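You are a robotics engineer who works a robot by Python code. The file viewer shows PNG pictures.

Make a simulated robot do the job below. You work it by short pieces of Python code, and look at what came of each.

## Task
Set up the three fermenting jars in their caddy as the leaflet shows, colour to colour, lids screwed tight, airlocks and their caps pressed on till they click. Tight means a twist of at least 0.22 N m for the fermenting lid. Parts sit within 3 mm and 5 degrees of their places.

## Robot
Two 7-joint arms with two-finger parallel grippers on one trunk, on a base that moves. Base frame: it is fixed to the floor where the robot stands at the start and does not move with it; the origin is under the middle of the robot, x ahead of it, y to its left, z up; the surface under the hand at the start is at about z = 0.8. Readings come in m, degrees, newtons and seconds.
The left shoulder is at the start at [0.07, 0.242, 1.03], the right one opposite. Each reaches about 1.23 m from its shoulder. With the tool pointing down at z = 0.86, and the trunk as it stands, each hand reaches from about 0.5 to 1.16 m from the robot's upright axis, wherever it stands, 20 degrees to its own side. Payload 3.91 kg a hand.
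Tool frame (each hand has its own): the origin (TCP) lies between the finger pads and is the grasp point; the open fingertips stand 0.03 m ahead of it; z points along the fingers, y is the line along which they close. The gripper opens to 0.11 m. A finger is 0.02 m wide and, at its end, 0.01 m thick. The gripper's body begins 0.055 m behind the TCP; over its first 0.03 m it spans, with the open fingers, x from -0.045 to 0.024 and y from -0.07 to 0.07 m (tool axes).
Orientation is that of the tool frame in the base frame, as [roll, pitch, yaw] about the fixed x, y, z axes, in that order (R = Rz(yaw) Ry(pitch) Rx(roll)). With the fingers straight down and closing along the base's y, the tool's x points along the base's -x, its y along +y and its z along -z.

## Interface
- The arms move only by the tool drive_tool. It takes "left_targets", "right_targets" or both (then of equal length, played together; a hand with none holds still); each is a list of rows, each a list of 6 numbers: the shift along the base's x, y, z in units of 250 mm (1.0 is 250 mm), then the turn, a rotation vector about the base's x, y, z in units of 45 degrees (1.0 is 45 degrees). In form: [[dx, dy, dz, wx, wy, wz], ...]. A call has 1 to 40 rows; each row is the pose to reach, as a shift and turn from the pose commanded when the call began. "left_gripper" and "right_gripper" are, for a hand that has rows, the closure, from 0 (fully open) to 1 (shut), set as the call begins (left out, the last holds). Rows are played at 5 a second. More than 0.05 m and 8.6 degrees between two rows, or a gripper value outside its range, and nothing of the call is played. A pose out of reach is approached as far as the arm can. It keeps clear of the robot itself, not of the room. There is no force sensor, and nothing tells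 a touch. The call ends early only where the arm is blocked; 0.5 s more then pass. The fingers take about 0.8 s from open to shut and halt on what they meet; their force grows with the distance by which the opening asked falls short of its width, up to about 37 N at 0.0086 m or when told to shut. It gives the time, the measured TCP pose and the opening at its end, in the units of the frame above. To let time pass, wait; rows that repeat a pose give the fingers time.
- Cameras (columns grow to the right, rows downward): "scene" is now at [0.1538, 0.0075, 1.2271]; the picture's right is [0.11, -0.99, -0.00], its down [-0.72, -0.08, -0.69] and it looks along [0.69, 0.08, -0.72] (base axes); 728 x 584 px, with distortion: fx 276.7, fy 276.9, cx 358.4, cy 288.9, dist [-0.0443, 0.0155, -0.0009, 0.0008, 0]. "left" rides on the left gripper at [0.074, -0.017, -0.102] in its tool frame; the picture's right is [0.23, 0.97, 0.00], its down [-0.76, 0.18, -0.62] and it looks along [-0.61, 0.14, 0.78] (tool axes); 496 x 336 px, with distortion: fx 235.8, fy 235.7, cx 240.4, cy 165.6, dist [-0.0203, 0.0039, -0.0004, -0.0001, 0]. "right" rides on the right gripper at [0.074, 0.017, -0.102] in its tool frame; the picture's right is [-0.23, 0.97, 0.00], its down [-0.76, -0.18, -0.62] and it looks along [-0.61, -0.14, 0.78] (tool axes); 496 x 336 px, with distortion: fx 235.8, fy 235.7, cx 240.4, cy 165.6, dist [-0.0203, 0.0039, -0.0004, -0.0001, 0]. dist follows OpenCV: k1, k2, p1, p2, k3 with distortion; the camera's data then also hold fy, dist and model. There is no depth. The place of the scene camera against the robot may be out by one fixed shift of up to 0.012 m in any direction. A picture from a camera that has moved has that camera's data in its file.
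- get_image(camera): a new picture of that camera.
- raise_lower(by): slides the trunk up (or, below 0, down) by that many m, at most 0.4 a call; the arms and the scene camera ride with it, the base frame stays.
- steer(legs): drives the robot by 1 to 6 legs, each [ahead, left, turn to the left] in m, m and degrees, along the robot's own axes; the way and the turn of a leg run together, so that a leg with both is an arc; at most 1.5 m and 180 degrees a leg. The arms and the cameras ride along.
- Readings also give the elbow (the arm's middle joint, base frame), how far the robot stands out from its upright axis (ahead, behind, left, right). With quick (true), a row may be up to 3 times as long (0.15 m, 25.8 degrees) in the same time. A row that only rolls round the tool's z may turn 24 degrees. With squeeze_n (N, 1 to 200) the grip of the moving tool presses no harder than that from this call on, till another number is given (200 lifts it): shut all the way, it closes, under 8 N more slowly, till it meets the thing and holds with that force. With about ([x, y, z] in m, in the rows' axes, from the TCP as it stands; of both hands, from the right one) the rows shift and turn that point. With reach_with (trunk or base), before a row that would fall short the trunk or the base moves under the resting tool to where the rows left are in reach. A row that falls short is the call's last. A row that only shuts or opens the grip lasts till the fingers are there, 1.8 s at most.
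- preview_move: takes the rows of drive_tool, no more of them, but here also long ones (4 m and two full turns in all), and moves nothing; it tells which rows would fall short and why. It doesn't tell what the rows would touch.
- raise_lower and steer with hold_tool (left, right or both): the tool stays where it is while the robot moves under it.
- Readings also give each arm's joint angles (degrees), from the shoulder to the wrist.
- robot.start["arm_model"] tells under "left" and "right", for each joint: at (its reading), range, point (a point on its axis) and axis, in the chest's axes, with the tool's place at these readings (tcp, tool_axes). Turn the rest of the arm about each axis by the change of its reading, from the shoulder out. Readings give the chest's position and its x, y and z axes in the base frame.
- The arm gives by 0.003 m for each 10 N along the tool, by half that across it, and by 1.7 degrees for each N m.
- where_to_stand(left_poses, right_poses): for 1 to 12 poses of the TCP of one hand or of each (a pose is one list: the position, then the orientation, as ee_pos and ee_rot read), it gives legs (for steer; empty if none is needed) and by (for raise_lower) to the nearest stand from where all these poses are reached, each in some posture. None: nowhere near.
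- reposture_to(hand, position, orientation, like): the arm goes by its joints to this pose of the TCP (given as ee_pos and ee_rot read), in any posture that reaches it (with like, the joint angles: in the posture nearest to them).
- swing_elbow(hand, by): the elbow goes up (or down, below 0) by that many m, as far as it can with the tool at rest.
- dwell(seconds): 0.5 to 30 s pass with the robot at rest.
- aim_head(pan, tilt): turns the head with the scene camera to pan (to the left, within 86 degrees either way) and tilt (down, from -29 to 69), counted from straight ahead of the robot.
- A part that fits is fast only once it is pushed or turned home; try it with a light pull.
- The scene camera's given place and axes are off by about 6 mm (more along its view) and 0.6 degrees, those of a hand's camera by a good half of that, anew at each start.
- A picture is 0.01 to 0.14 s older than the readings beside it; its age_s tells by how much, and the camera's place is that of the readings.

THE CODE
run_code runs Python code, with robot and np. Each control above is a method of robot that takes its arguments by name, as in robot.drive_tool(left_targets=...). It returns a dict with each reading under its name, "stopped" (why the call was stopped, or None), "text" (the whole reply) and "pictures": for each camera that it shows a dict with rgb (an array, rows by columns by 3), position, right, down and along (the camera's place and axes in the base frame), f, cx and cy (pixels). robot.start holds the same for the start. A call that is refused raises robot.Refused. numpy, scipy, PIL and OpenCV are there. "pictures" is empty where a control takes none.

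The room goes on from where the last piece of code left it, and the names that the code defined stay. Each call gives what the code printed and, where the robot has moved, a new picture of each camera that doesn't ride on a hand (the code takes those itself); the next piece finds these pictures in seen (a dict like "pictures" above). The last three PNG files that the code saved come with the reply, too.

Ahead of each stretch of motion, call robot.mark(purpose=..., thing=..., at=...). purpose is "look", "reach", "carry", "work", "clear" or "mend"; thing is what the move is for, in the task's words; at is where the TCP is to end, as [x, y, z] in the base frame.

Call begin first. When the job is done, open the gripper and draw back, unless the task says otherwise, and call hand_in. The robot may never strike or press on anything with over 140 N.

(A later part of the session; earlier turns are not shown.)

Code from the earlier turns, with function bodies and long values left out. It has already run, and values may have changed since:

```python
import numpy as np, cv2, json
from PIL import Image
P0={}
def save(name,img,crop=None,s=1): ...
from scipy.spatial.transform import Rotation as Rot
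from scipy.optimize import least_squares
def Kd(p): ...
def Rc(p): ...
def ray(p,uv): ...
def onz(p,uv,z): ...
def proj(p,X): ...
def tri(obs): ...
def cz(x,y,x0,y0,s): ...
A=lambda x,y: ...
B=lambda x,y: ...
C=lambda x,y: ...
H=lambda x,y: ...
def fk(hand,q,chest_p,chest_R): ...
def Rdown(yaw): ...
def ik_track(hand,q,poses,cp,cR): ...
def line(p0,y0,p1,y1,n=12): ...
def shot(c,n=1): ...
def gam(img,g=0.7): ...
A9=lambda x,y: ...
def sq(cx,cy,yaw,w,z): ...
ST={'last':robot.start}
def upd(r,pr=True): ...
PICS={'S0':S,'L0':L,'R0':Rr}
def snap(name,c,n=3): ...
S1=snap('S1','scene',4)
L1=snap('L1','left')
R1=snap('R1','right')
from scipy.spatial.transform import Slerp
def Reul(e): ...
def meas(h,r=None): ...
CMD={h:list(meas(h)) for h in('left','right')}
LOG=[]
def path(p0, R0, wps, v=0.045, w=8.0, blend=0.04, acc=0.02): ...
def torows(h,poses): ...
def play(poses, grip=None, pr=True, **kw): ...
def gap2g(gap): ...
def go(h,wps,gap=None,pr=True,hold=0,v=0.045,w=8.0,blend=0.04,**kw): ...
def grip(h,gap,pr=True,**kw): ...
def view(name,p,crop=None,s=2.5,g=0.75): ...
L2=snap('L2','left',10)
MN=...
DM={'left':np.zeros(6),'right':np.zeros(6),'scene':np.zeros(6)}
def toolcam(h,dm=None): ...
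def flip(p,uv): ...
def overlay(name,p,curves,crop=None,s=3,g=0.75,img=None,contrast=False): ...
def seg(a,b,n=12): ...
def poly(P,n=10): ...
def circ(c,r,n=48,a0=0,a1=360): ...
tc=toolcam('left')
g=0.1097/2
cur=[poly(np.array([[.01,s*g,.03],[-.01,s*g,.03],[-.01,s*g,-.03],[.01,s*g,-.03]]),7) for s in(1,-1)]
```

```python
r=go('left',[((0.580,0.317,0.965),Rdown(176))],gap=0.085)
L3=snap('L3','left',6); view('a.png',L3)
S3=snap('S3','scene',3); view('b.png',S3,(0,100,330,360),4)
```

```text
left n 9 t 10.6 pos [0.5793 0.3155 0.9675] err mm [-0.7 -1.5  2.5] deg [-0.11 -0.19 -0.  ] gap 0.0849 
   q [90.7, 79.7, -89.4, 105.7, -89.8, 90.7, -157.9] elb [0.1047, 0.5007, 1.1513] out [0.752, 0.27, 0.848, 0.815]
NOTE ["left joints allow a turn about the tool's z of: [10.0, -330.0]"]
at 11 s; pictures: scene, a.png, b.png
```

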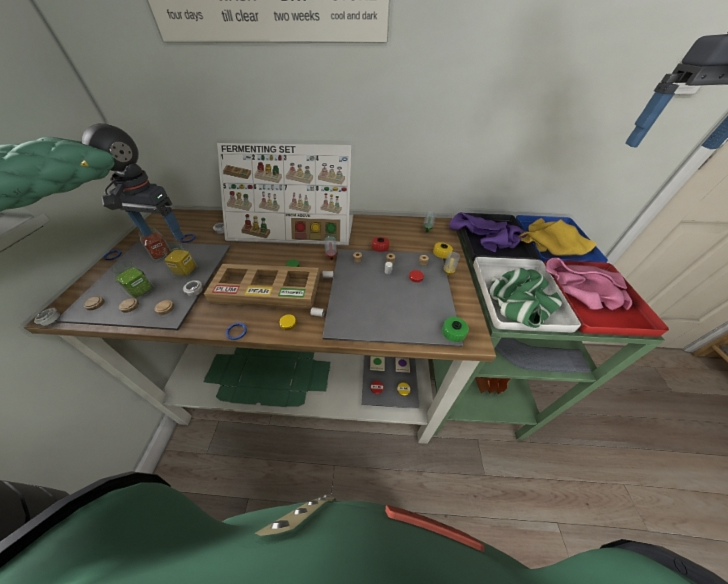

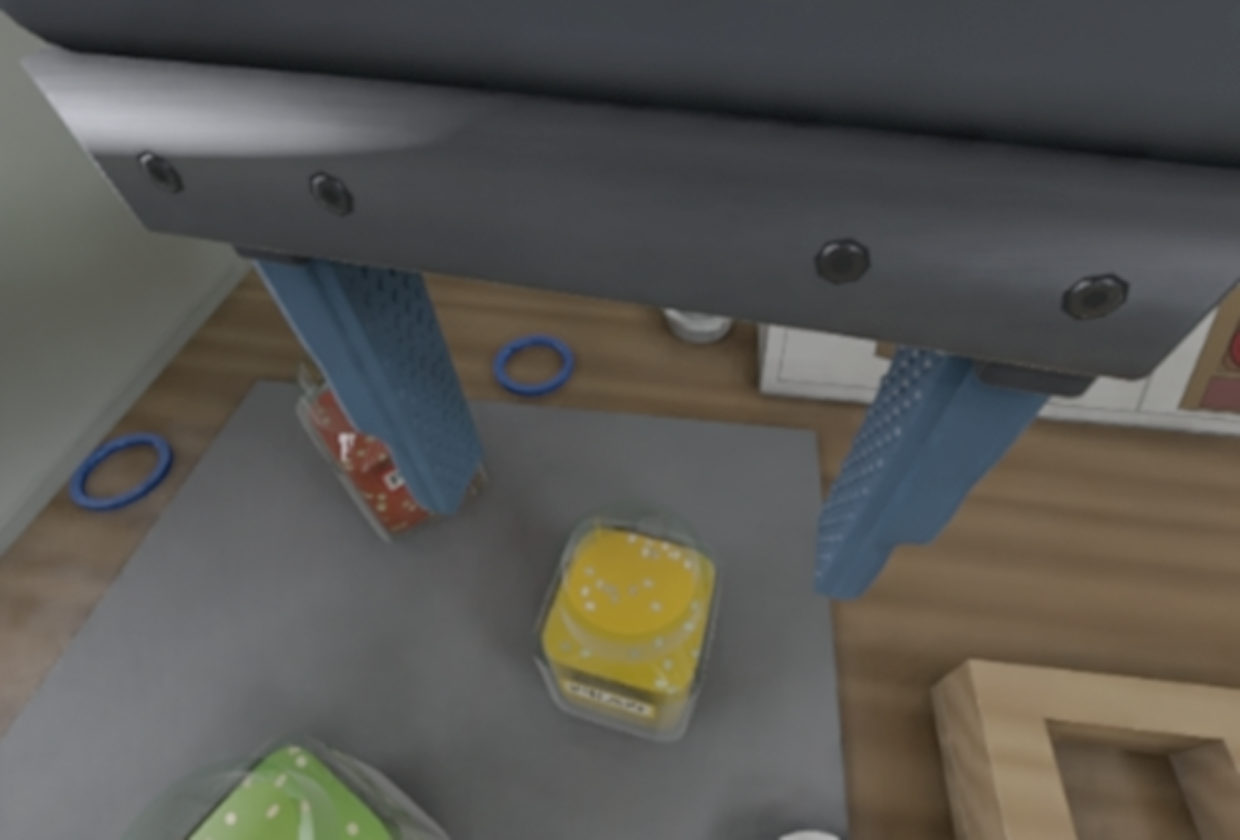

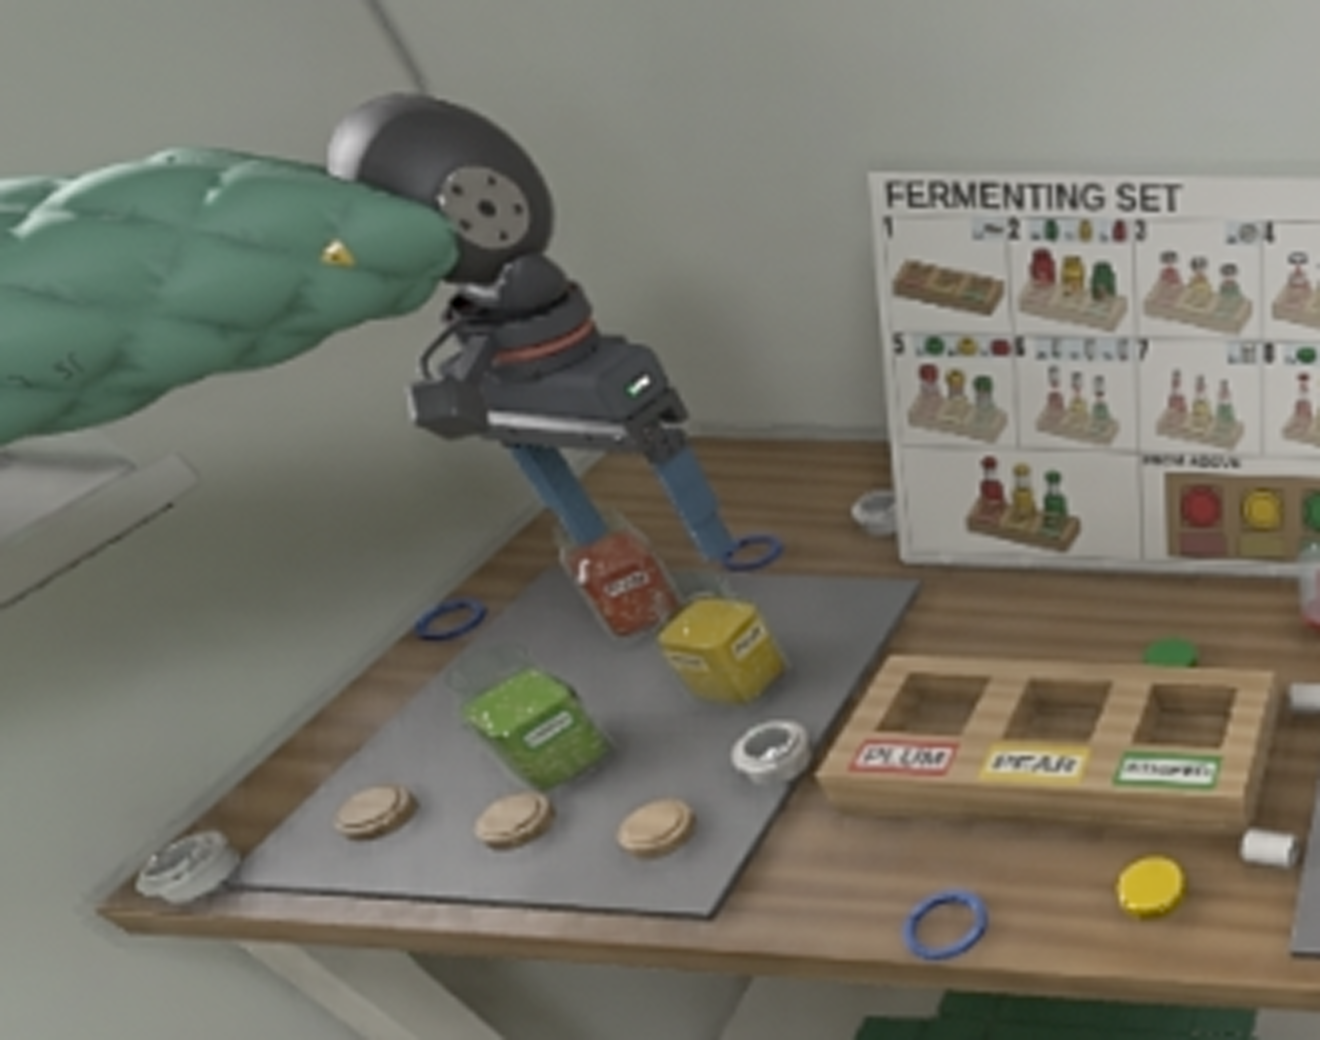

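```python
from scipy.ndimage import map_coordinates, gaussian_filter
def avgR(Rs): return Rot.from_matrix(np.array(Rs)).mean().as_matrix()
def toolpose(p):
    if 'tp' not in p:
        h=p['cam']; t1,R1=meas(h,p['rd']); R2=Rc(p)@MN[h][1].T; R=avgR([R1,R2]); t2=p['position']-R@MN[h][0]
        p['tp']=((t1+t2)/2,R)
    return p['tp']
DP={}
def cam(name,dm=None,dp=None):
    p=PICS[name]; h=p['cam']; dm=DM[h] if dm is None else dm; dp=DP.get(name,np.zeros(6)) if dp is None else dp
    q=dict(p)
    if h=='scene':
        R0=p.setdefault('R0',Rc(p)); R=Rot.from_rotvec(dp[3:]).as_matrix()@R0@Rot.from_rotvec(dm[3:]).as_matrix(); pos=p['position']+R0@dm[:3]+dp[:3]
    else:
        t,Rt=toolpose(p); Rt=Rot.from_rotvec(dp[3:]).as_matrix()@Rt; t=t+dp[:3]
        R=Rt@Rot.from_rotvec(dm[3:]).as_matrix()@MN[h][1]; pos=t+Rt@(MN[h][0]+dm[:3]); q['tool']=(t,Rt)
    q.update(position=pos,right=R[:,0],down=R[:,1],along=R[:,2]); return q
def gmask(p):
    # True where the gripper hides the view (hand cameras)
    if p['cam']=='scene': return np.zeros(p['rgb'].shape[:2],bool)
    if 'mask' in p: return p['mask']
    h=p['cam']; tc=toolcam(h); m=np.zeros((336,496),np.uint8); g=p['rd'][h+'_finger_gap']/2
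    for s in(1,-1):
        pts=[[x,s*(g+y),z] for x in(-.011,.011) for (y,z) in[(0,.031),(.015,.031),(.022,-.0),(.024,-.06),(0,-.06)]]
        cv2.fillConvexPoly(m,cv2.convexHull(proj(tc,pts).astype(np.int32)),1)
    pl=np.array([[0,0],[496,0],[496,120],[470,160],[400,150],[55,98],[0,20]]) if h=='left' else np.array([[496,0],[0,0],[0,120],[40,160],[90,145],[440,95],[496,20]])
    cv2.fillPoly(m,[(np.array([495,335])-pl).astype(np.int32)],1)
    p['mask']=cv2.dilate(m,np.ones((5,5)))>0; return p['mask']
def edges(p,uv,nrm,k=3,thr=3,sig=0.6,pol=None,chan=None):
    key='sm%.1f'%sig
    src=PICS_of(p)
    if key not in src: src[key]=gaussian_filter(src['rgb'].astype(float),(sig,sig,0))
    im=src[key]; s=np.arange(-k-1,k+1.01,0.25); tg=np.c_[-nrm[:,1],nrm[:,0]]; pr=0
    for o in(-1,0,1):
        X=uv[:,None,:]+nrm[:,None,:]*s[None,:,None]+o*0.7*tg[:,None,:]
        pr=pr+np.stack([map_coordinates(im[...,c],[X[...,1],X[...,0]],order=1,mode='nearest') for c in range(3)],-1)/3
    d=(pr[:,4:]-pr[:,:-4]); ss=s[2:-2]
    gm=np.linalg.norm(d,axis=2) if chan is None else np.clip(d@np.array(chan,float),0,None)
    i=np.clip(np.argmax(gm[:,2:-2],1)+2,2,len(ss)-3); r=np.arange(len(uv))
    a,b,c=gm[r,i-2],gm[r,i],gm[r,i+2]; off=ss[i]+0.5*np.clip(0.5*(a-c)/np.minimum(a-2*b+c,-1e-6),-1,1)
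    H_,W_=im.shape[:2]; ins=(uv[:,0]>4)&(uv[:,0]<W_-5)&(uv[:,1]>4)&(uv[:,1]<H_-5)
    mk=gmask(src)[np.clip(uv[:,1],0,H_-1).astype(int),np.clip(uv[:,0],0,W_-1).astype(int)]
    return uv+nrm*off[:,None],(b>thr)&(np.abs(off)<k-0.1)&ins&~mk
def PICS_of(p): return PICS[p['name']] if 'name' in p else p
for k,p in PICS.items(): p['name']=k
def snap(name,c,n=3):
    p=shot(c,n); p['rd']={a:b for a,b in ST['last'].items() if a not in('pictures','arm_model','text')}; p['name']=name; p['cmd']={h:(CMD[h][0].copy(),CMD[h][1].copy()) for h in CMD}; PICS[name]=p; return p
def loc(x,y,yaw,pts,z):
    a=np.radians(yaw); pts=np.array(pts,float).reshape(-1,2)
    return np.c_[x+pts[:,0]*np.cos(a)-pts[:,1]*np.sin(a),y+pts[:,0]*np.sin(a)+pts[:,1]*np.cos(a),np.full(len(pts),z)]
def rect(x0,x1,y0,y1,n=8,sides='FRNL'):
    t=np.linspace(.12,.88,n)[:,None]; c={'F':((x1,y1),(x1,y0)),'R':((x1,y0),(x0,y0)),'N':((x0,y0),(x0,y1)),'L':((x0,y1),(x1,y1))}
    return [np.array(c[s][0])*(1-t)+np.array(c[s][1])*t for s in sides]
W={'cx':.549,'cy':.057,'cyaw':2.5,'cz':.845,'pw':.0575,'pitch':.0857,'cf':.047,'cn':-.065,'cl':.135,'lx0':-.060,'lx1':-.033,'lw':.033,
   'mx':.72,'my':.2414,'myaw':2.4,'mz':.808,'ml':.325,'mw':.33,'nx':.735,'ny':-.105,'nyaw':2.4,'nl':.325,'nw':.33}
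def model(W):
    M={}
    f=lambda pts:loc(W['cx'],W['cy'],W['cyaw'],pts,W['cz'])
    for i,o in enumerate((1,0,-1)):
        y=o*W['pitch']; h=W['pw']/2
        for s,pts in zip('FRNL',rect(-h,h,y-h,y+h)): M['p%d%s'%(i,s)]=f(pts)
        for s,pts in zip('FRNL',rect(W['lx0'],W['lx1'],y-W['lw'],y+W['lw'],5)): M['l%d%s'%(i,s)]=f(pts)
    for s,pts in zip('FRNL',rect(W['cn'],W['cf'],-W['cl'],W['cl'],14)): M['c'+s]=f(pts)
    for s,pts in zip('FRNL',rect(-W['ml'],0,0,W['mw'],20)): M['m'+s]=loc(W['mx'],W['my'],W['myaw'],pts,W['mz'])
    for s,pts in zip('FRNL',rect(-W['nl'],0,-W['nw'],0,20)): M['n'+s]=loc(W['nx'],W['ny'],W['nyaw'],pts,W['mz'])
    return M
M=model(W)
overlay('a.png',cam('L2'),list(M.values()),None,2.5);overlay('b.png',cam('L1'),list(M.values()),None,2.5);overlay('c.png',cam('S0'),list(M.values()),(70,200,670,400),2.5)
```

```text
at 11 s; pictures: a.png, b.png, c.png
```

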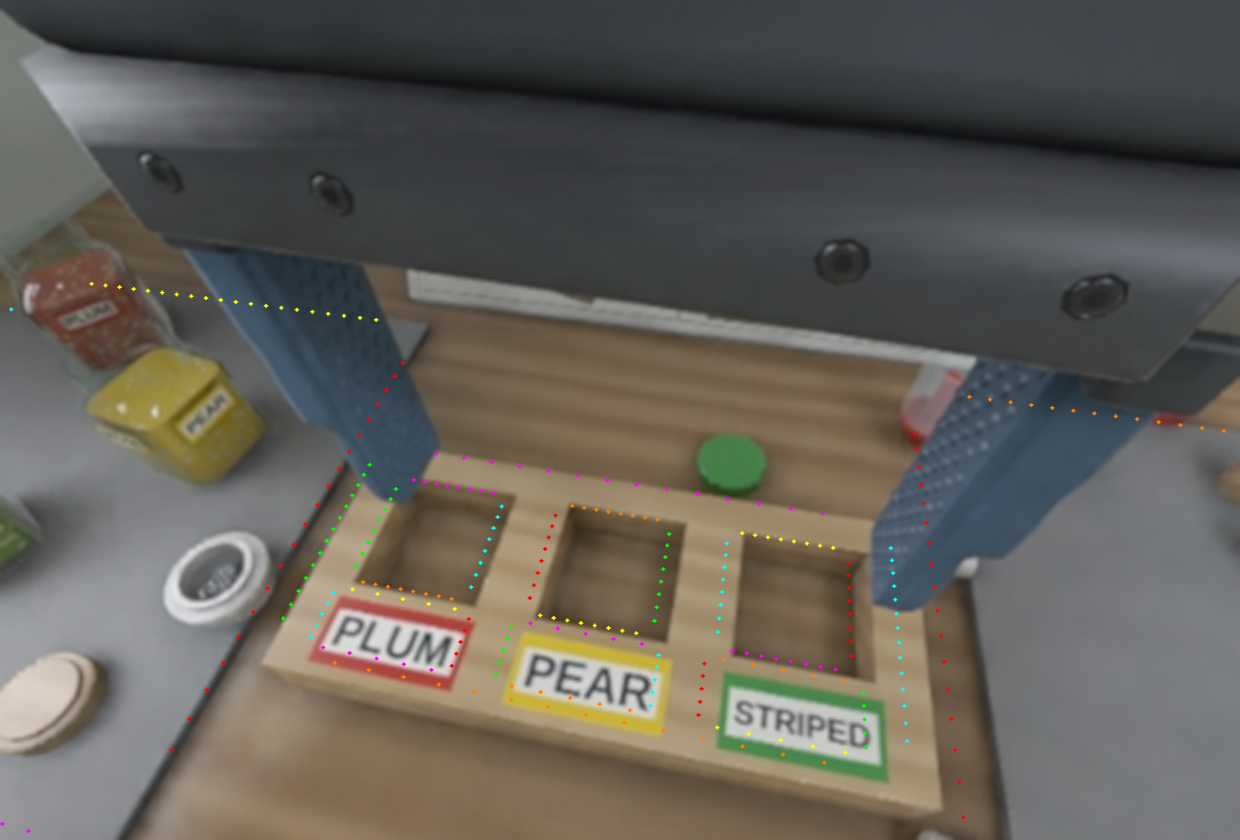

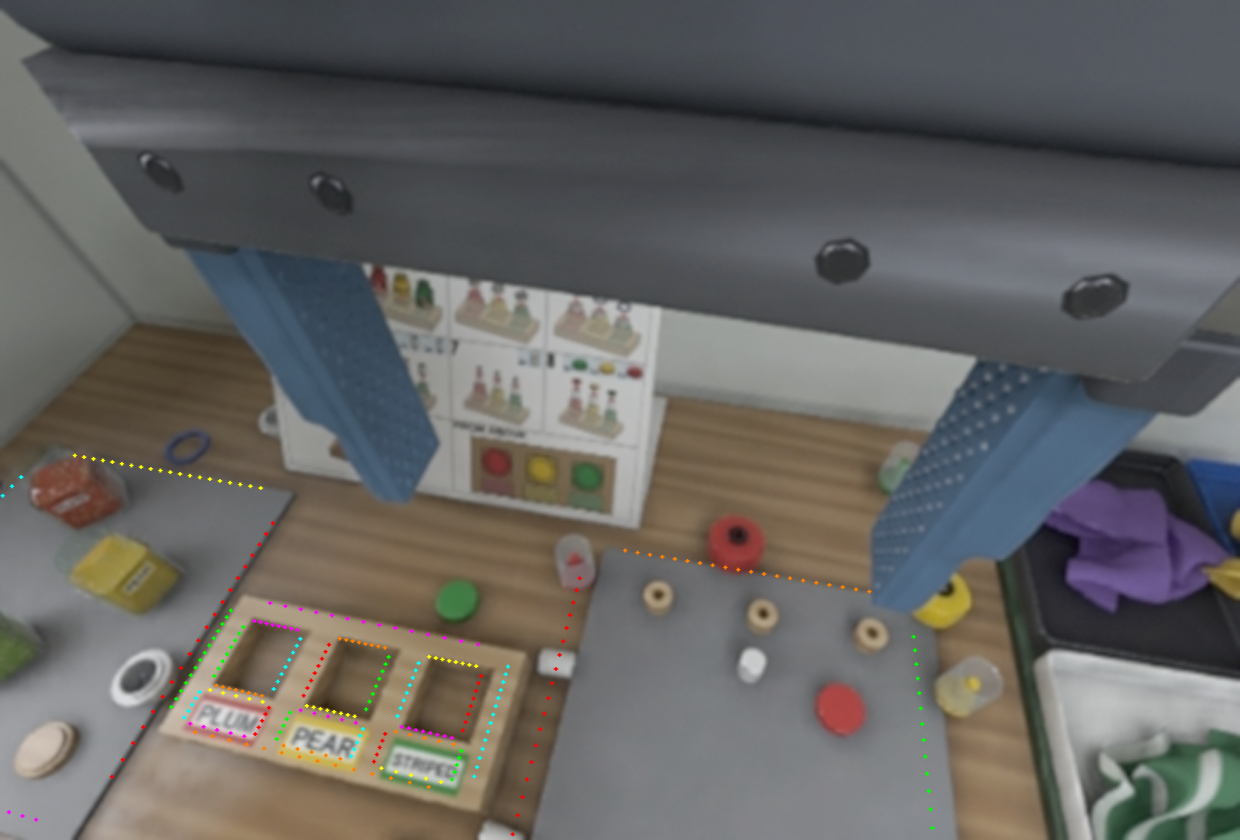

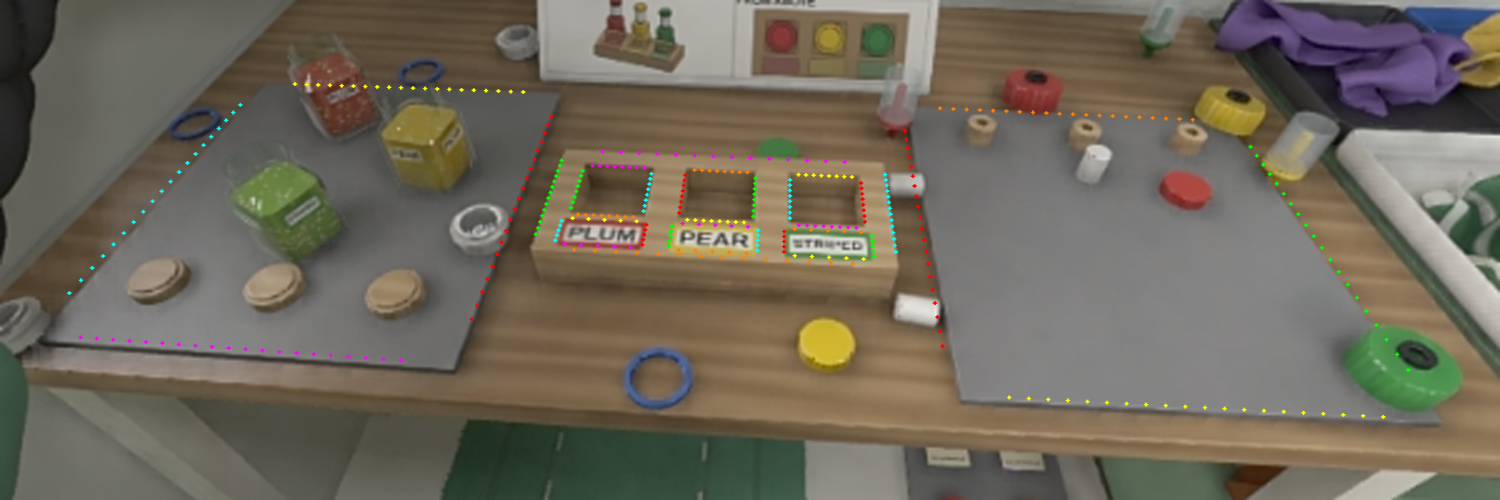

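```python
def F(x,y,s=2.5,x0=0,y0=0): return tuple(np.array([495,335])-np.array(cz(x,y,x0,y0,s)))
S1c=lambda x,y:cz(x,y,50,130,5)
PT={'L2':{k:F(*v) for k,v in dict(p0FR=(516,495),p0NR=(476,606),p0NL=(355,582),p1FL=(570,504),p1FR=(686,523),p1NR=(667,641),p1NL=(535,617),p2FL=(744,533),p2NL=(733,653),p2NR=(875,681),cNL=(263,663),cNR=(942,808),mFR=(428,324),l0FL=(340,597),l0FR=(474,622),l0NR=(451,691),l0NL=(309,660),l2FL=(724,672),l2FR=(886,701),l2NR=(889,781),l2NL=(717,749)).items()},
'L1':{k:F(*v) for k,v in dict(cFL=(246,596),cFR=(529,653),cNL=(160,730),cNR=(481,808),mFR=(293,492),nFL=(604,550),tabFL=(136,323),st1=(658,595),st2=(762,613),st3=(872,633),lidR=(738,535),ring1=(187,448)).items()},
'L3':{k:F(*v) for k,v in dict(mFR=(816,431),mFL=(254,381),cFL=(970,660),p0FL=(1045,719),p0FR=(1224,741),ring1=(533,366),ring2=(122,472)).items()},
'L0':{k:H(*v) for k,v in dict(mFR=(636,206),mFL=(918,260),cFL=(660,57),st1=(160,64),st2=(24,37),lidR=(92,145),ring1=(764,263)).items()},
'R0':{k:H(*v) for k,v in dict(st1=(886,3),st2=(735,45),st3=(592,87),lidR=(774,142),lidY=(519,185),nFL=(951,49)).items()},
'R1':{k:F(*v) for k,v in dict(lidR=(24,659),lidY=(272,617),st2=(38,747),st3=(177,711)).items()},
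'S0':dict(mFR=A(1172,236),mFL=A(578,220),mNR=A(962,790),mNL=A(132,735),ring1=A(892,194),ring2=A(440,297),cFL=B(157,240),cFR=B(920,272),cNL=B(77,475),cNR=B(957,520),lidR=C(372,229),lidY=C(777,266),st1=C(264,319),st2=C(475,329),st3=C(685,339),nNL=C(222,876),nNR=C(1183,921),tabFL=A(660,28)),
'S1':{k:S1c(*v) for k,v in dict(mFR=(895,576),mNR=(634,994),cFL=(854,670),cFR=(1340,688),cNL=(767,820),tabFL=(527,394),ring1=(684,540),ring2=(308,625)).items()}}
for k,v in dict(tabFL=(.914,.639,.8),st1=(.69,-.19,.825),st2=(.694,-.285,.825),st3=(.70,-.38,.825),lidR=(.77,-.25,.83),lidY=(.77,-.44,.83),ring1=(.75,.41,.803),ring2=(.633,.6,.803)).items():
    for a,b in zip('xyz',v): W[k+'_'+a]=b
def corners(x0,x1,y0,y1): return {'FL':(x1,y1),'FR':(x1,y0),'NR':(x0,y0),'NL':(x0,y1)}
def points(W):
    Pn={}
    def add(pre,c,x,y,yaw,z):
        X=loc(x,y,yaw,list(c.values()),z)
        for k,v in zip(c,X): Pn[pre+k]=v
    for i,o in enumerate((1,0,-1)):
        y=o*W['pitch']; h=W['pw']/2
        add('p%d'%i,corners(-h,h,y-h,y+h),W['cx'],W['cy'],W['cyaw'],W['cz'])
        add('l%d'%i,corners(W['lx0'],W['lx1'],y-W['lw'],y+W['lw']),W['cx'],W['cy'],W['cyaw'],W['cz'])
    add('c',corners(W['cn'],W['cf'],-W['cl'],W['cl']),W['cx'],W['cy'],W['cyaw'],W['cz'])
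    add('m',corners(-W['ml'],0,0,W['mw']),W['mx'],W['my'],W['myaw'],W['mz'])
    add('n',corners(-W['nl'],0,-W['nw'],0),W['nx'],W['ny'],W['nyaw'],W['mz'])
    for k in W:
        if k.endswith('_x'): Pn[k[:-2]]=np.array([W[k],W[k[:-1]+'y'],W[k[:-1]+'z']])
    return Pn
ED={}
EXTRA=[]  # extra residual functions f(W,DM)
def find_edges(name,keys,k=2.5,thr=5):
    M=model(W); c=cam(name); out=[]
    for key in keys:
        X=M[key]; 
        if ((X-c['position'])@c['along']).min()<0.03: continue
        uv=proj(c,X); tg=np.gradient(uv,axis=0); tg/=np.linalg.norm(tg,axis=1,keepdims=True); n=np.c_[-tg[:,1],tg[:,0]]
        e,ok=edges(c,uv,n,k,thr)
        if ok.any(): out.append((key,np.where(ok)[0],e[ok],n[ok]))
    ED[name]=out
from scipy.sparse import lil_matrix
def BA(names=None,wp=1.0,we=0.5,fixW=(),fixDM=(),pr=True):
    names=names or sorted(set(PT)|set(ED)); wk=[k for k in W if k not in fixW]; cams=[c for c in DM if c not in fixDM]
    x0=np.r_[[W[k] for k in wk],np.ravel([DM[c] for c in cams]),np.ravel([DP.get(n,np.zeros(6)) for n in names])]
    Wp=np.array([W[k] for k in wk]); sW=np.array([3 if 'yaw' in k else .03 for k in wk])
    sM={'scene':np.r_[[.007]*3,[.010]*3],'left':np.r_[[.003]*3,[.005]*3],'right':np.r_[[.003]*3,[.005]*3]}
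    def unpack(x):
        w=dict(W); w.update(zip(wk,x[:len(wk)])); i=len(wk); dm=dict(DM)
        for c in cams: dm[c]=x[i:i+6]; i+=6
        return w,dm,{n:x[i+6*j:i+6*j+6] for j,n in enumerate(names)}
    def picres(n,Pn,M,dm,dp):
        c=cam(n,dm[PICS[n]['cam']],dp); r=[]
        if PT.get(n): r.append(((proj(c,[Pn[k] for k in PT[n]])-np.array(list(PT[n].values())))/wp).ravel())
        if ED.get(n):
            X=np.vstack([M[k][i] for k,i,e,nn in ED[n]]); r.append(((proj(c,X)-np.vstack([e for k,i,e,nn in ED[n]]))*np.vstack([nn for k,i,e,nn in ED[n]])).sum(1)/we)
        r=np.concatenate(r) if r else np.zeros(0); r=np.sign(r)*np.sqrt(2.25*np.log1p(r*r/2.25))
        sp=np.r_[[.0008]*3,[.002]*3] if PICS[n]['cam']=='scene' else np.r_[[.0005]*3,[.0013]*3]
        return np.r_[r,dp/sp]
    def tail(x,w,dm): return np.concatenate([(x[:len(wk)]-Wp)/sW]+[dm[c]/sM[c] for c in cams]+[np.ravel(f(w,dm)) for f in EXTRA])
    def f(x):
        w,dm,dp=unpack(x); Pn=points(w); M=model(w)
        return np.concatenate([picres(n,Pn,M,dm[None] if 0 else dm,dp[n]) for n in names]+[tail(x,w,dm)])
    def jac(x):
        f0=f(x); Jm=np.zeros((len(f0),len(x))); ng=len(wk)+6*len(cams); h=1e-6
        for j in range(ng):
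            y=x.copy(); y[j]+=h; Jm[:,j]=(f(y)-f0)/h
        w,dm,dp=unpack(x); Pn=points(w); M=model(w); row=0
        for i,n in enumerate(names):
            r0=picres(n,Pn,M,dm,dp[n])
            for j in range(6):
                d=dp[n].copy(); d[j]+=h; Jm[row:row+len(r0),ng+6*i+j]=(picres(n,Pn,M,dm,d)-r0)/h
            row+=len(r0)
        return Jm
    s=least_squares(f,x0,jac,x_scale='jac',max_nfev=25)
    w,dm,dp=unpack(s.x); W.update(w); DM.update(dm); DP.update(dp)
    sd=np.sqrt(np.diag(np.linalg.inv(s.jac.T@s.jac)))
    if pr:
        print('cost',round(s.cost,1),'n',len(s.fun)); print({k:(round(W[k],4),round(d,4)) for k,d in zip(wk,sd)} if pr==2 else {k:round(float(W[k]),4) for k in wk})
        for i,c in enumerate(cams): j=len(wk)+6*i; print(c,np.round(DM[c][:3]*1e3,2),np.round(np.degrees(DM[c][3:]),2),'sd',np.round(sd[j:j+3]*1e3,2),np.round(np.degrees(sd[j+3:j+6]),2))
        for n in names: print('  ',n,np.round(DP[n][:3]*1e3,1),np.round(np.degrees(DP[n][3:]),2),end=';')
        print()
    return s
s=BA(wp=3,pr=False); s=BA(wp=0.7)
ALLK=list(model(W))
for it in range(2):
    for n in ['L0','L1','L2','L3','R0','R1','S0','S1','S3']: find_edges(n,ALLK,k=2)
    s=BA(pr=it==1)
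M=model(W)
overlay('a.png',cam('L2'),list(M.values()),(90,160,400,336),4);overlay('b.png',cam('L3'),list(M.values()),None,2.5)
```

```text
cost 21.5 n 279
{'cx': 0.5533, 'cy': 0.0525, 'cyaw': 2.449, 'cz': 0.8416, 'pw': 0.0595, 'pitch': 0.0881, 'cf': 0.0475, 'cn': -0.0713, 'cl': 0.14, 'lx0': -0.0665, 'lx1': -0.0375, 'lw': 0.0327, 'mx': 0.722, 'my': 0.2407, 'myaw': 2.6304, 'mz': 0.8101, 'ml': 0.3374, 'mw': 0.3302, 'nx': 0.736, 'ny': -0.1187, 'nyaw': 2.4287, 'nl': 0.3387, 'nw': 0.3285, 'tabFL_x': 0.9348, 'tabFL_y': 0.6552, 'tabFL_z': 0.7996, 'st1_x': 0.6911, 'st1_y': -0.1869, 'st1_z': 0.8283, 'st2_x': 0.6942, 'st2_y': -0.286, 'st2_z': 0.8298, 'st3_x': 0.6985, 'st3_y': -0.3859, 'st3_z': 0.8295, 'lidR_x': 0.7683, 'lidR_y': -0.2522, 'lidR_z': 0.8342, 'lidY_x': 0.7584, 'lidY_y': -0.4512, 'lidY_z': 0.8333, 'ring1_x': 0.7514, 'ring1_y': 0.4107, 'ring1_z': 0.8049, 'ring2_x': 0.6359, 'ring2_y': 0.6058, 'ring2_z': 0.8085}
left [-4.16  0.3   3.53] [-0.26 -0.04 -0.26] sd [2.26 2.21 2.3 ] [0.11 0.17 0.13]
right [ 2.13  0.02 -1.33] [-0.26  0.   -0.06] sd [2.33 2.28 2.46] [0.21 0.24 0.19]
scene [  1.18   1.38 -17.84] [-0.    0.29  0.23] sd [2.94 3.37 2.65] [0.24 0.16 0.16]
   L0 [ 0.1 -0.1 -0.3] [-0.03 -0.01  0.  ];   L1 [-0.1  0.1  0.1] [ 0.02  0.01 -0.  ];   L2 [ 0.1 -0.1  0.2] [ 0.01 -0.01  0.  ];   L3 [-0.   0.1 -0. ] [0.01 0.   0.01];   R0 [-0.1 -0.1 -0.1] [-0.02  0.02  0.01];   R1 [0.1 0.1 0.1] [ 0.04 -0.02 -0.01];   S0 [-0.3 -0.1  0.1] [ 0.01  0.02 -0.01];   S1 [0.1 0.  0. ] [-0.01 -0.02 -0.01];
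cost 459.5 n 1948
{'cx': 0.5535, 'cy': 0.0532, 'cyaw': 2.4106, 'cz': 0.8423, 'pw': 0.06, 'pitch': 0.088, 'cf': 0.0482, 'cn': -0.072, 'cl': 0.1402, 'lx0': -0.0666, 'lx1': -0.0371, 'lw': 0.0318, 'mx': 0.7232, 'my': 0.2411, 'myaw': 2.4712, 'mz': 0.8101, 'ml': 0.3389, 'mw': 0.3292, 'nx': 0.7381, 'ny': -0.1194, 'nyaw': 2.4217, 'nl': 0.339, 'nw': 0.3292, 'tabFL_x': 0.9382, 'tabFL_y': 0.659, 'tabFL_z': 0.798, 'st1_x': 0.6929, 'st1_y': -0.1871, 'st1_z': 0.8284, 'st2_x': 0.6959, 'st2_y': -0.2862, 'st2_z': 0.8303, 'st3_x': 0.7002, 'st3_y': -0.3862, 'st3_z': 0.8306, 'lidR_x': 0.7701, 'lidR_y': -0.2525, 'lidR_z': 0.8347, 'lidY_x': 0.7601, 'lidY_y': -0.4513, 'lidY_z': 0.8344, 'ring1_x': 0.7524, 'ring1_y': 0.4115, 'ring1_z': 0.8047, 'ring2_x': 0.6365, 'ring2_y': 0.6073, 'ring2_z': 0.8075}
left [-3.62  0.84  3.11] [-0.19 -0.2  -0.29] sd [2.16 2.11 2.16] [0.06 0.1  0.09]
right [ 0.98  0.09 -1.23] [-0.28 -0.07  0.03] sd [2.26 2.18 2.26] [0.2  0.22 0.14]
scene [  1.5    3.59 -17.34] [0.26 0.31 0.09] sd [2.37 2.33 2.29] [0.1  0.1  0.09]
   L0 [ 0.1  0.3 -0.2] [ 0.01 -0.   -0.  ];   L1 [-0.2 -0.3 -0.2] [-0.02 -0.02  0.  ];   L2 [0.2 0.  0.3] [ 0.   -0.02  0.  ];   L3 [-0. -0.  0.] [0.02 0.02 0.02];   R0 [-0.  -0.1 -0.1] [-0.02  0.01 -0.  ];   R1 [0.  0.1 0.1] [ 0.04 -0.01 -0.  ];   S0 [-0.1  0.1  0.3] [0.01 0.03 0.02];   S1 [-0.1 -0.1 -0. ] [-0.01 -0.02  0.  ];   S3 [ 0.1 -0.  -0.2] [ 0.01 -0.01 -0.03];
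at 11 s; pictures: a.png, b.png
```

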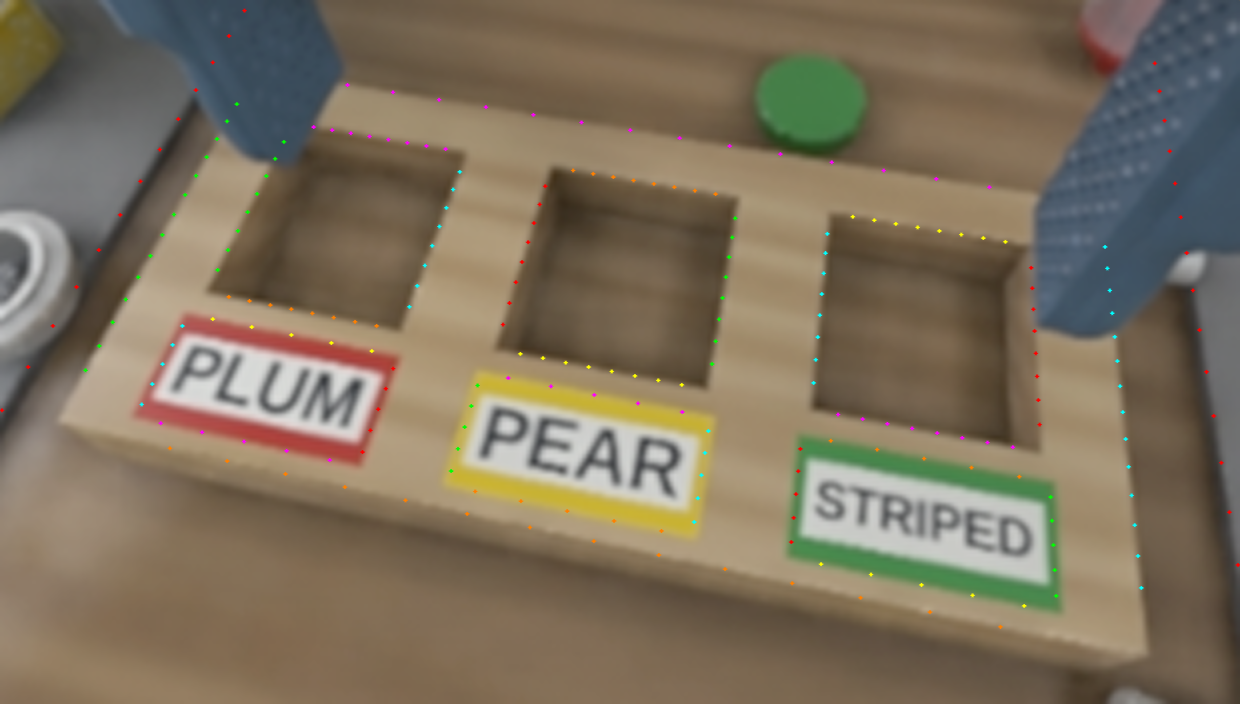

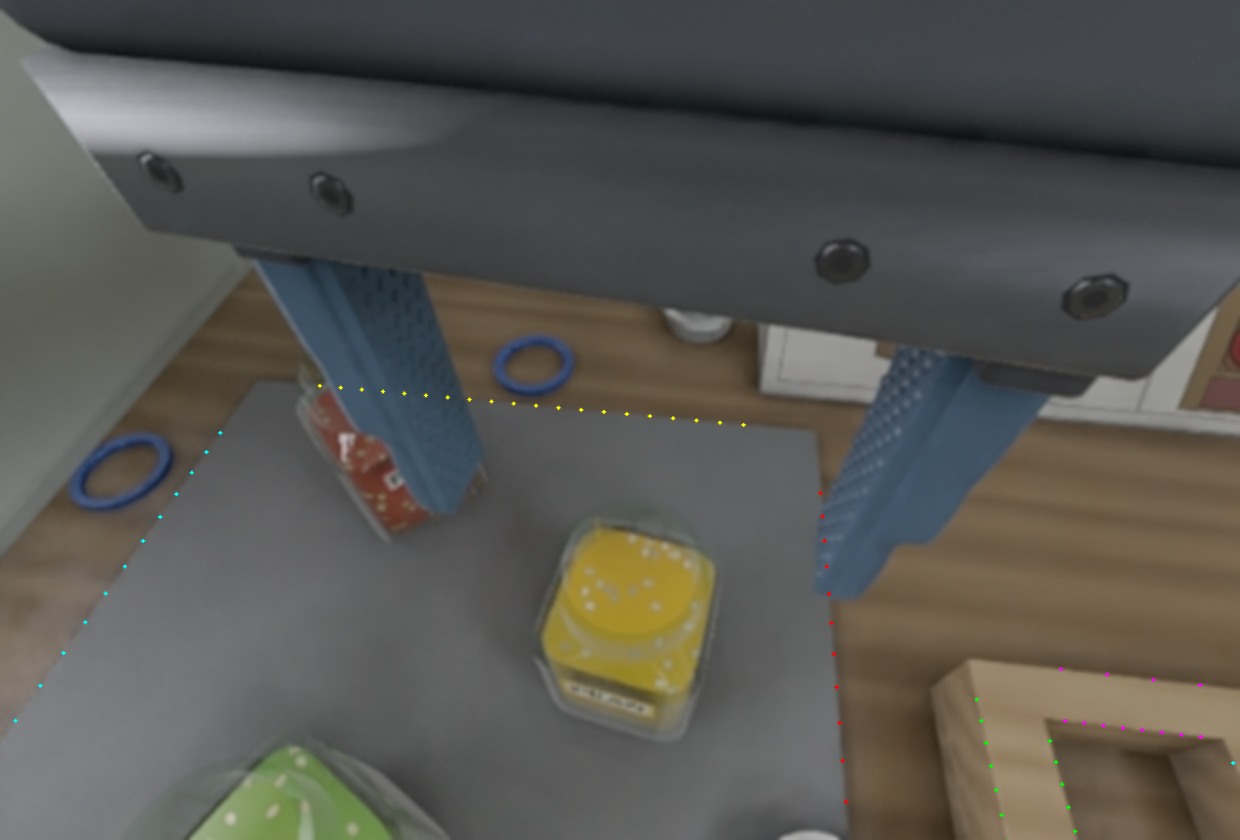

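```python
W.update(fe=0.002,fw=0.010,fz=0.030,fa=0.0)
def fmodel(w,gap):
    M={}
    for s in(1,-1):
        y=s*(gap/2+w['fe']); z=np.linspace(-0.022,w['fz']-.004,14)
        M['far%d'%s]=np.c_[-w['fw']+w['fa']*(z-w['fz']),np.full(14,y),z]
        M['tip%d'%s]=np.c_[np.linspace(-.007,.007,8),np.full(8,y),np.full(8,w['fz'])]
    return M
FE={}
def finger_edges(n,k=3):
    p=PICS[n]; tc=toolcam(p['cam']); out=[]; q=dict(p); q.pop('name'); q['mask']=np.zeros((336,496),bool)
    for key,X in fmodel(W,p['rd'][p['cam']+'_finger_gap']).items():
        uv=proj(tc,X); tg=np.gradient(uv,axis=0); tg/=np.linalg.norm(tg,axis=1,keepdims=True); nn=np.c_[-tg[:,1],tg[:,0]]
        inward=proj(tc,X+[0,np.sign(X[0,1])*.002,0])-uv; nn*=np.sign((nn*inward).sum(1))[:,None]
        e,ok=edges(q,uv,nn,k,4,chan=[-.7,0,.7])
        if ok.any(): out.append((key,np.where(ok)[0],e[ok],nn[ok]))
    FE[n]=out
def fres(w,dm):
    r=[[(w['fw']-.01)/.0005,(w['fz']-.03)/.0005,w['fa']/.02]]
    for n,obs in FE.items():
        p=PICS[n]; tc=toolcam(p['cam'],dm[p['cam']]); M=fmodel(w,p['rd'][p['cam']+'_finger_gap'])
        x=np.concatenate([((proj(tc,M[k][i])-e)*nn).reshape(-1,2).sum(1) for k,i,e,nn in obs])/0.7
        r.append(np.sign(x)*np.sqrt(2.25*np.log1p(x*x/2.25)))
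    return np.concatenate(r)
EXTRA[:]=[fres]
for it in range(2):
    for n in['L0','L1','L2','L3','R0','R1']: finger_edges(n,k=4 if it==0 else 2.5)
    s=BA(pr=2 if it else False)
ims=[]
for n in['L2','L3','R1']:
    p=PICS[n]; ims.append(overlay(None,toolcam(p['cam']),list(fmodel(W,p['rd'][p['cam']+'_finger_gap']).values()),(60,90,460,255),3,img=p['rgb']))
Image.fromarray(np.vstack(ims)).save('a.png')
```

```text
cost 476.1 n 2149
{'cx': (np.float64(0.5548), np.float64(0.0008)), 'cy': (np.float64(0.0518), np.float64(0.0003)), 'cyaw': (np.float64(2.4024), np.float64(0.0794)), 'cz': (np.float64(0.8377), np.float64(0.0009)), 'pw': (np.float64(0.06), np.float64(0.0001)), 'pitch': (np.float64(0.088), np.float64(0.0001)), 'cf': (np.float64(0.0482), np.float64(0.0001)), 'cn': (np.float64(-0.072), np.float64(0.0002)), 'cl': (np.float64(0.1402), np.float64(0.0002)), 'lx0': (np.float64(-0.0666), np.float64(0.0002)), 'lx1': (np.float64(-0.0371), np.float64(0.0002)), 'lw': (np.float64(0.0318), np.float64(0.0001)), 'mx': (np.float64(0.7246), np.float64(0.001)), 'my': (np.float64(0.2397), np.float64(0.0005)), 'myaw': (np.float64(2.46), np.float64(0.1016)), 'mz': (np.float64(0.8056), np.float64(0.001)), 'ml': (np.float64(0.3388), np.float64(0.0006)), 'mw': (np.float64(0.3292), np.float64(0.0006)), 'nx': (np.float64(0.7394), np.float64(0.001)), 'ny': (np.float64(-0.1207), np.float64(0.0005)), 'nyaw': (np.float64(2.4087), np.float64(0.0934)), 'nl': (np.float64(0.339), np.float64(0.0006)), 'nw': (np.float64(0.3293), np.float64(0.0004)), 'tabFL_x': (np.float64(0.9396), np.float64(0.0075)), 'tabFL_y': (np.float64(0.6575), np.float64(0.0084)), 'tabFL_z': (np.float64(0.7934), np.float64(0.0056)), 'st1_x': (np.float64(0.6941), np.float64(0.0013)), 'st1_y': (np.float64(-0.1883), np.float64(0.001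)), 'st1_z': (np.float64(0.8241), np.float64(0.0018)), 'st2_x': (np.float64(0.6971), np.float64(0.0013)), 'st2_y': (np.float64(-0.2875), np.float64(0.001)), 'st2_z': (np.float64(0.8259), np.float64(0.0016)), 'st3_x': (np.float64(0.7014), np.float64(0.0015)), 'st3_y': (np.float64(-0.3875), np.float64(0.0011)), 'st3_z': (np.float64(0.8261), np.float64(0.0022)), 'lidR_x': (np.float64(0.7714), np.float64(0.0014)), 'lidR_y': (np.float64(-0.2539), np.float64(0.0011)), 'lidR_z': (np.float64(0.8303), np.float64(0.0017)), 'lidY_x': (np.float64(0.7614), np.float64(0.0019)), 'lidY_y': (np.float64(-0.4528), np.float64(0.0013)), 'lidY_z': (np.float64(0.8299), np.float64(0.0025)), 'ring1_x': (np.float64(0.7538), np.float64(0.0025)), 'ring1_y': (np.float64(0.41), np.float64(0.0022)), 'ring1_z': (np.float64(0.8002), np.float64(0.0029)), 'ring2_x': (np.float64(0.6379), np.float64(0.0035)), 'ring2_y': (np.float64(0.6059), np.float64(0.0063)), 'ring2_z': (np.float64(0.803), np.float64(0.0051)), 'fe': (np.float64(0.0003), np.float64(0.0003)), 'fw': (np.float64(0.0099), np.float64(0.0005)), 'fz': (np.float64(0.0298), np.float64(0.0005)), 'fa': (np.float64(-0.0028), np.float64(0.0044))}
left [-5.01 -0.46  7.67] [-0.18 -0.2  -0.28] sd [0.67 0.22 0.82] [0.05 0.1  0.07]
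right [-0.78 -1.58  2.41] [-0.3   0.03  0.05] sd [1.44 0.72 1.25] [0.13 0.19 0.13]
scene [  2.85   5.82 -13.31] [0.26 0.32 0.09] sd [1.01 1.14 1.19] [0.1  0.09 0.09]
   L0 [ 0.1  0.3 -0.2] [ 0.01 -0.   -0.  ];   L1 [-0.2 -0.3 -0.2] [-0.02 -0.01  0.01];   L2 [0.2 0.  0.4] [ 0.   -0.02  0.  ];   L3 [0. 0. 0.] [0.02 0.02 0.02];   R0 [-0.1 -0.1 -0.1] [-0.02  0.01  0.  ];   R1 [0.  0.1 0.1] [ 0.04 -0.01 -0.  ];   S0 [-0.1  0.1  0.3] [0.01 0.03 0.02];   S1 [-0.1 -0.1 -0. ] [-0.01 -0.02  0.  ];   S3 [ 0.   0.  -0.2] [ 0.01 -0.01 -0.03];
at 11 s; pictures: a.png
```

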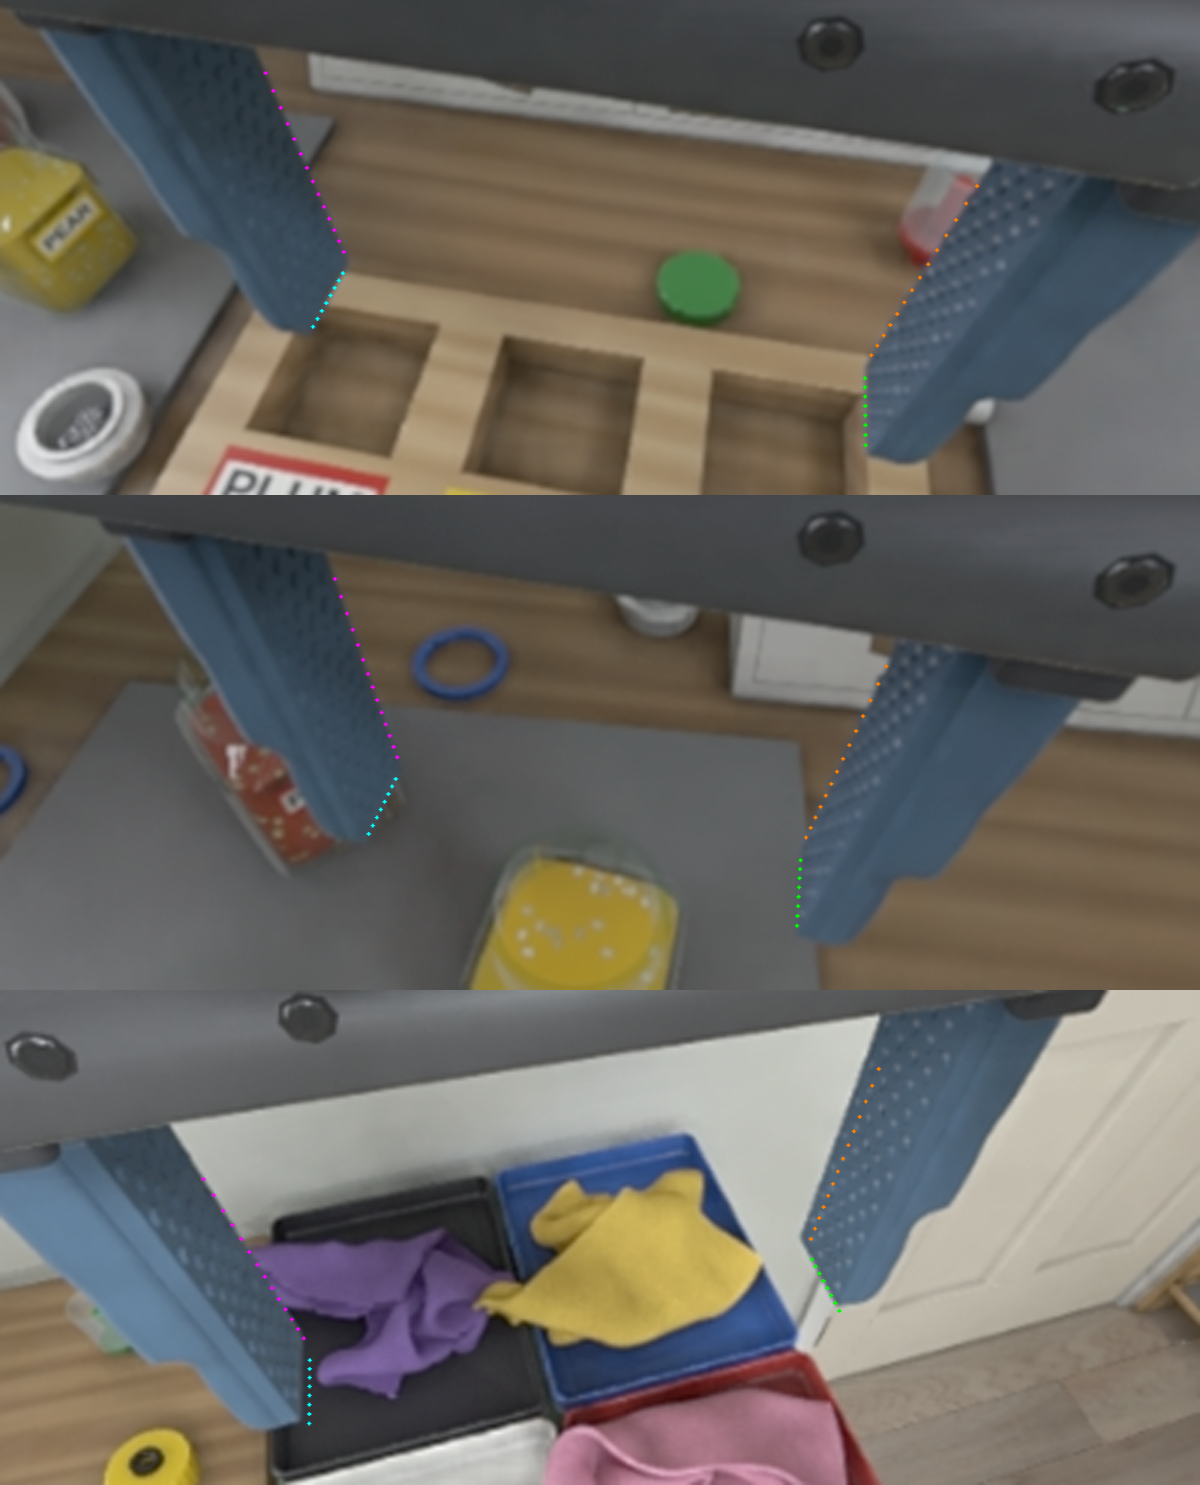

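```python
for it in range(2):
    for n in['R0','R1']: finger_edges(n,k=6 if it==0 else 2.5)
    s=BA(pr=1 if it else False)
def rsq(cx,cy,yaw,w,rc,z,n=6):
    pts=[]; h=w/2-rc
    for k in range(4):
        a=np.radians(np.linspace(0,90,4)+90*k); c=np.array([[h,h],[-h,h],[-h,-h],[h,-h]])
        arc=c[k]+rc*np.c_[np.cos(a),np.sin(a)]; nxt=c[(k+1)%4]+rc*np.array([np.cos(a[-1]),np.sin(a[-1])])
        pts+=list(arc)+list(np.linspace(arc[-1],nxt,n)[1:-1])
    return loc(cx,cy,yaw,pts,z)
overlay('a.png',cam('L3'),[],(205,190,300,305),10,contrast=True,g=0.9)
overlay('b.png',cam('L2'),[],(0,80,120,205),9,contrast=True,g=0.9)
overlay('c.png',cam('L2'),[],(55,200,125,260),14,contrast=True,g=0.9)
```

```text
cost 479.7 n 2188
{'cx': 0.5545, 'cy': 0.0518, 'cyaw': 2.3515, 'cz': 0.8377, 'pw': 0.06, 'pitch': 0.088, 'cf': 0.0482, 'cn': -0.072, 'cl': 0.1402, 'lx0': -0.0666, 'lx1': -0.0371, 'lw': 0.0318, 'mx': 0.7243, 'my': 0.2395, 'myaw': 2.3842, 'mz': 0.8055, 'ml': 0.3387, 'mw': 0.3293, 'nx': 0.7388, 'ny': -0.121, 'nyaw': 2.3572, 'nl': 0.3388, 'nw': 0.3294, 'tabFL_x': 0.9399, 'tabFL_y': 0.6572, 'tabFL_z': 0.793, 'st1_x': 0.6935, 'st1_y': -0.1887, 'st1_z': 0.8236, 'st2_x': 0.6964, 'st2_y': -0.2879, 'st2_z': 0.8257, 'st3_x': 0.7006, 'st3_y': -0.3879, 'st3_z': 0.8259, 'lidR_x': 0.7706, 'lidR_y': -0.2541, 'lidR_z': 0.8303, 'lidY_x': 0.7603, 'lidY_y': -0.4531, 'lidY_z': 0.8298, 'ring1_x': 0.7538, 'ring1_y': 0.4099, 'ring1_z': 0.7999, 'ring2_x': 0.6381, 'ring2_y': 0.6058, 'ring2_z': 0.8029, 'fe': 0.0003, 'fw': 0.01, 'fz': 0.0297, 'fa': -0.002}
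left [-5.16 -0.37  7.5 ] [-0.17 -0.13 -0.23] sd [0.67 0.21 0.82] [0.05 0.09 0.07]
right [ 2.08 -3.05  4.51] [-0.44 -0.24  0.03] sd [0.73 0.34 0.84] [0.09 0.15 0.11]
scene [  2.47   5.83 -13.75] [0.23 0.35 0.13] sd [0.98 1.13 1.17] [0.1  0.09 0.08]
   L0 [ 0.1  0.2 -0.3] [ 0.01  0.   -0.01];   L1 [-0.3 -0.4 -0.2] [-0.01 -0.01  0.  ];   L2 [ 0.  -0.   0.3] [ 0.01 -0.01  0.  ];   L3 [ 0.  0. -0.] [0.02 0.01 0.01];   R0 [0.2 0.  0. ] [-0.   -0.03 -0.01];   R1 [-0.   0.2  0.1] [ 0.04 -0.    0.  ];   S0 [0.1 0.1 0.2] [0.   0.03 0.01];   S1 [-0.2 -0.1  0. ] [-0.01 -0.02  0.  ];   S3 [-0.   0.  -0.1] [ 0.01 -0.01 -0.03];
at 11 s; pictures: a.png, b.png, c.png
```

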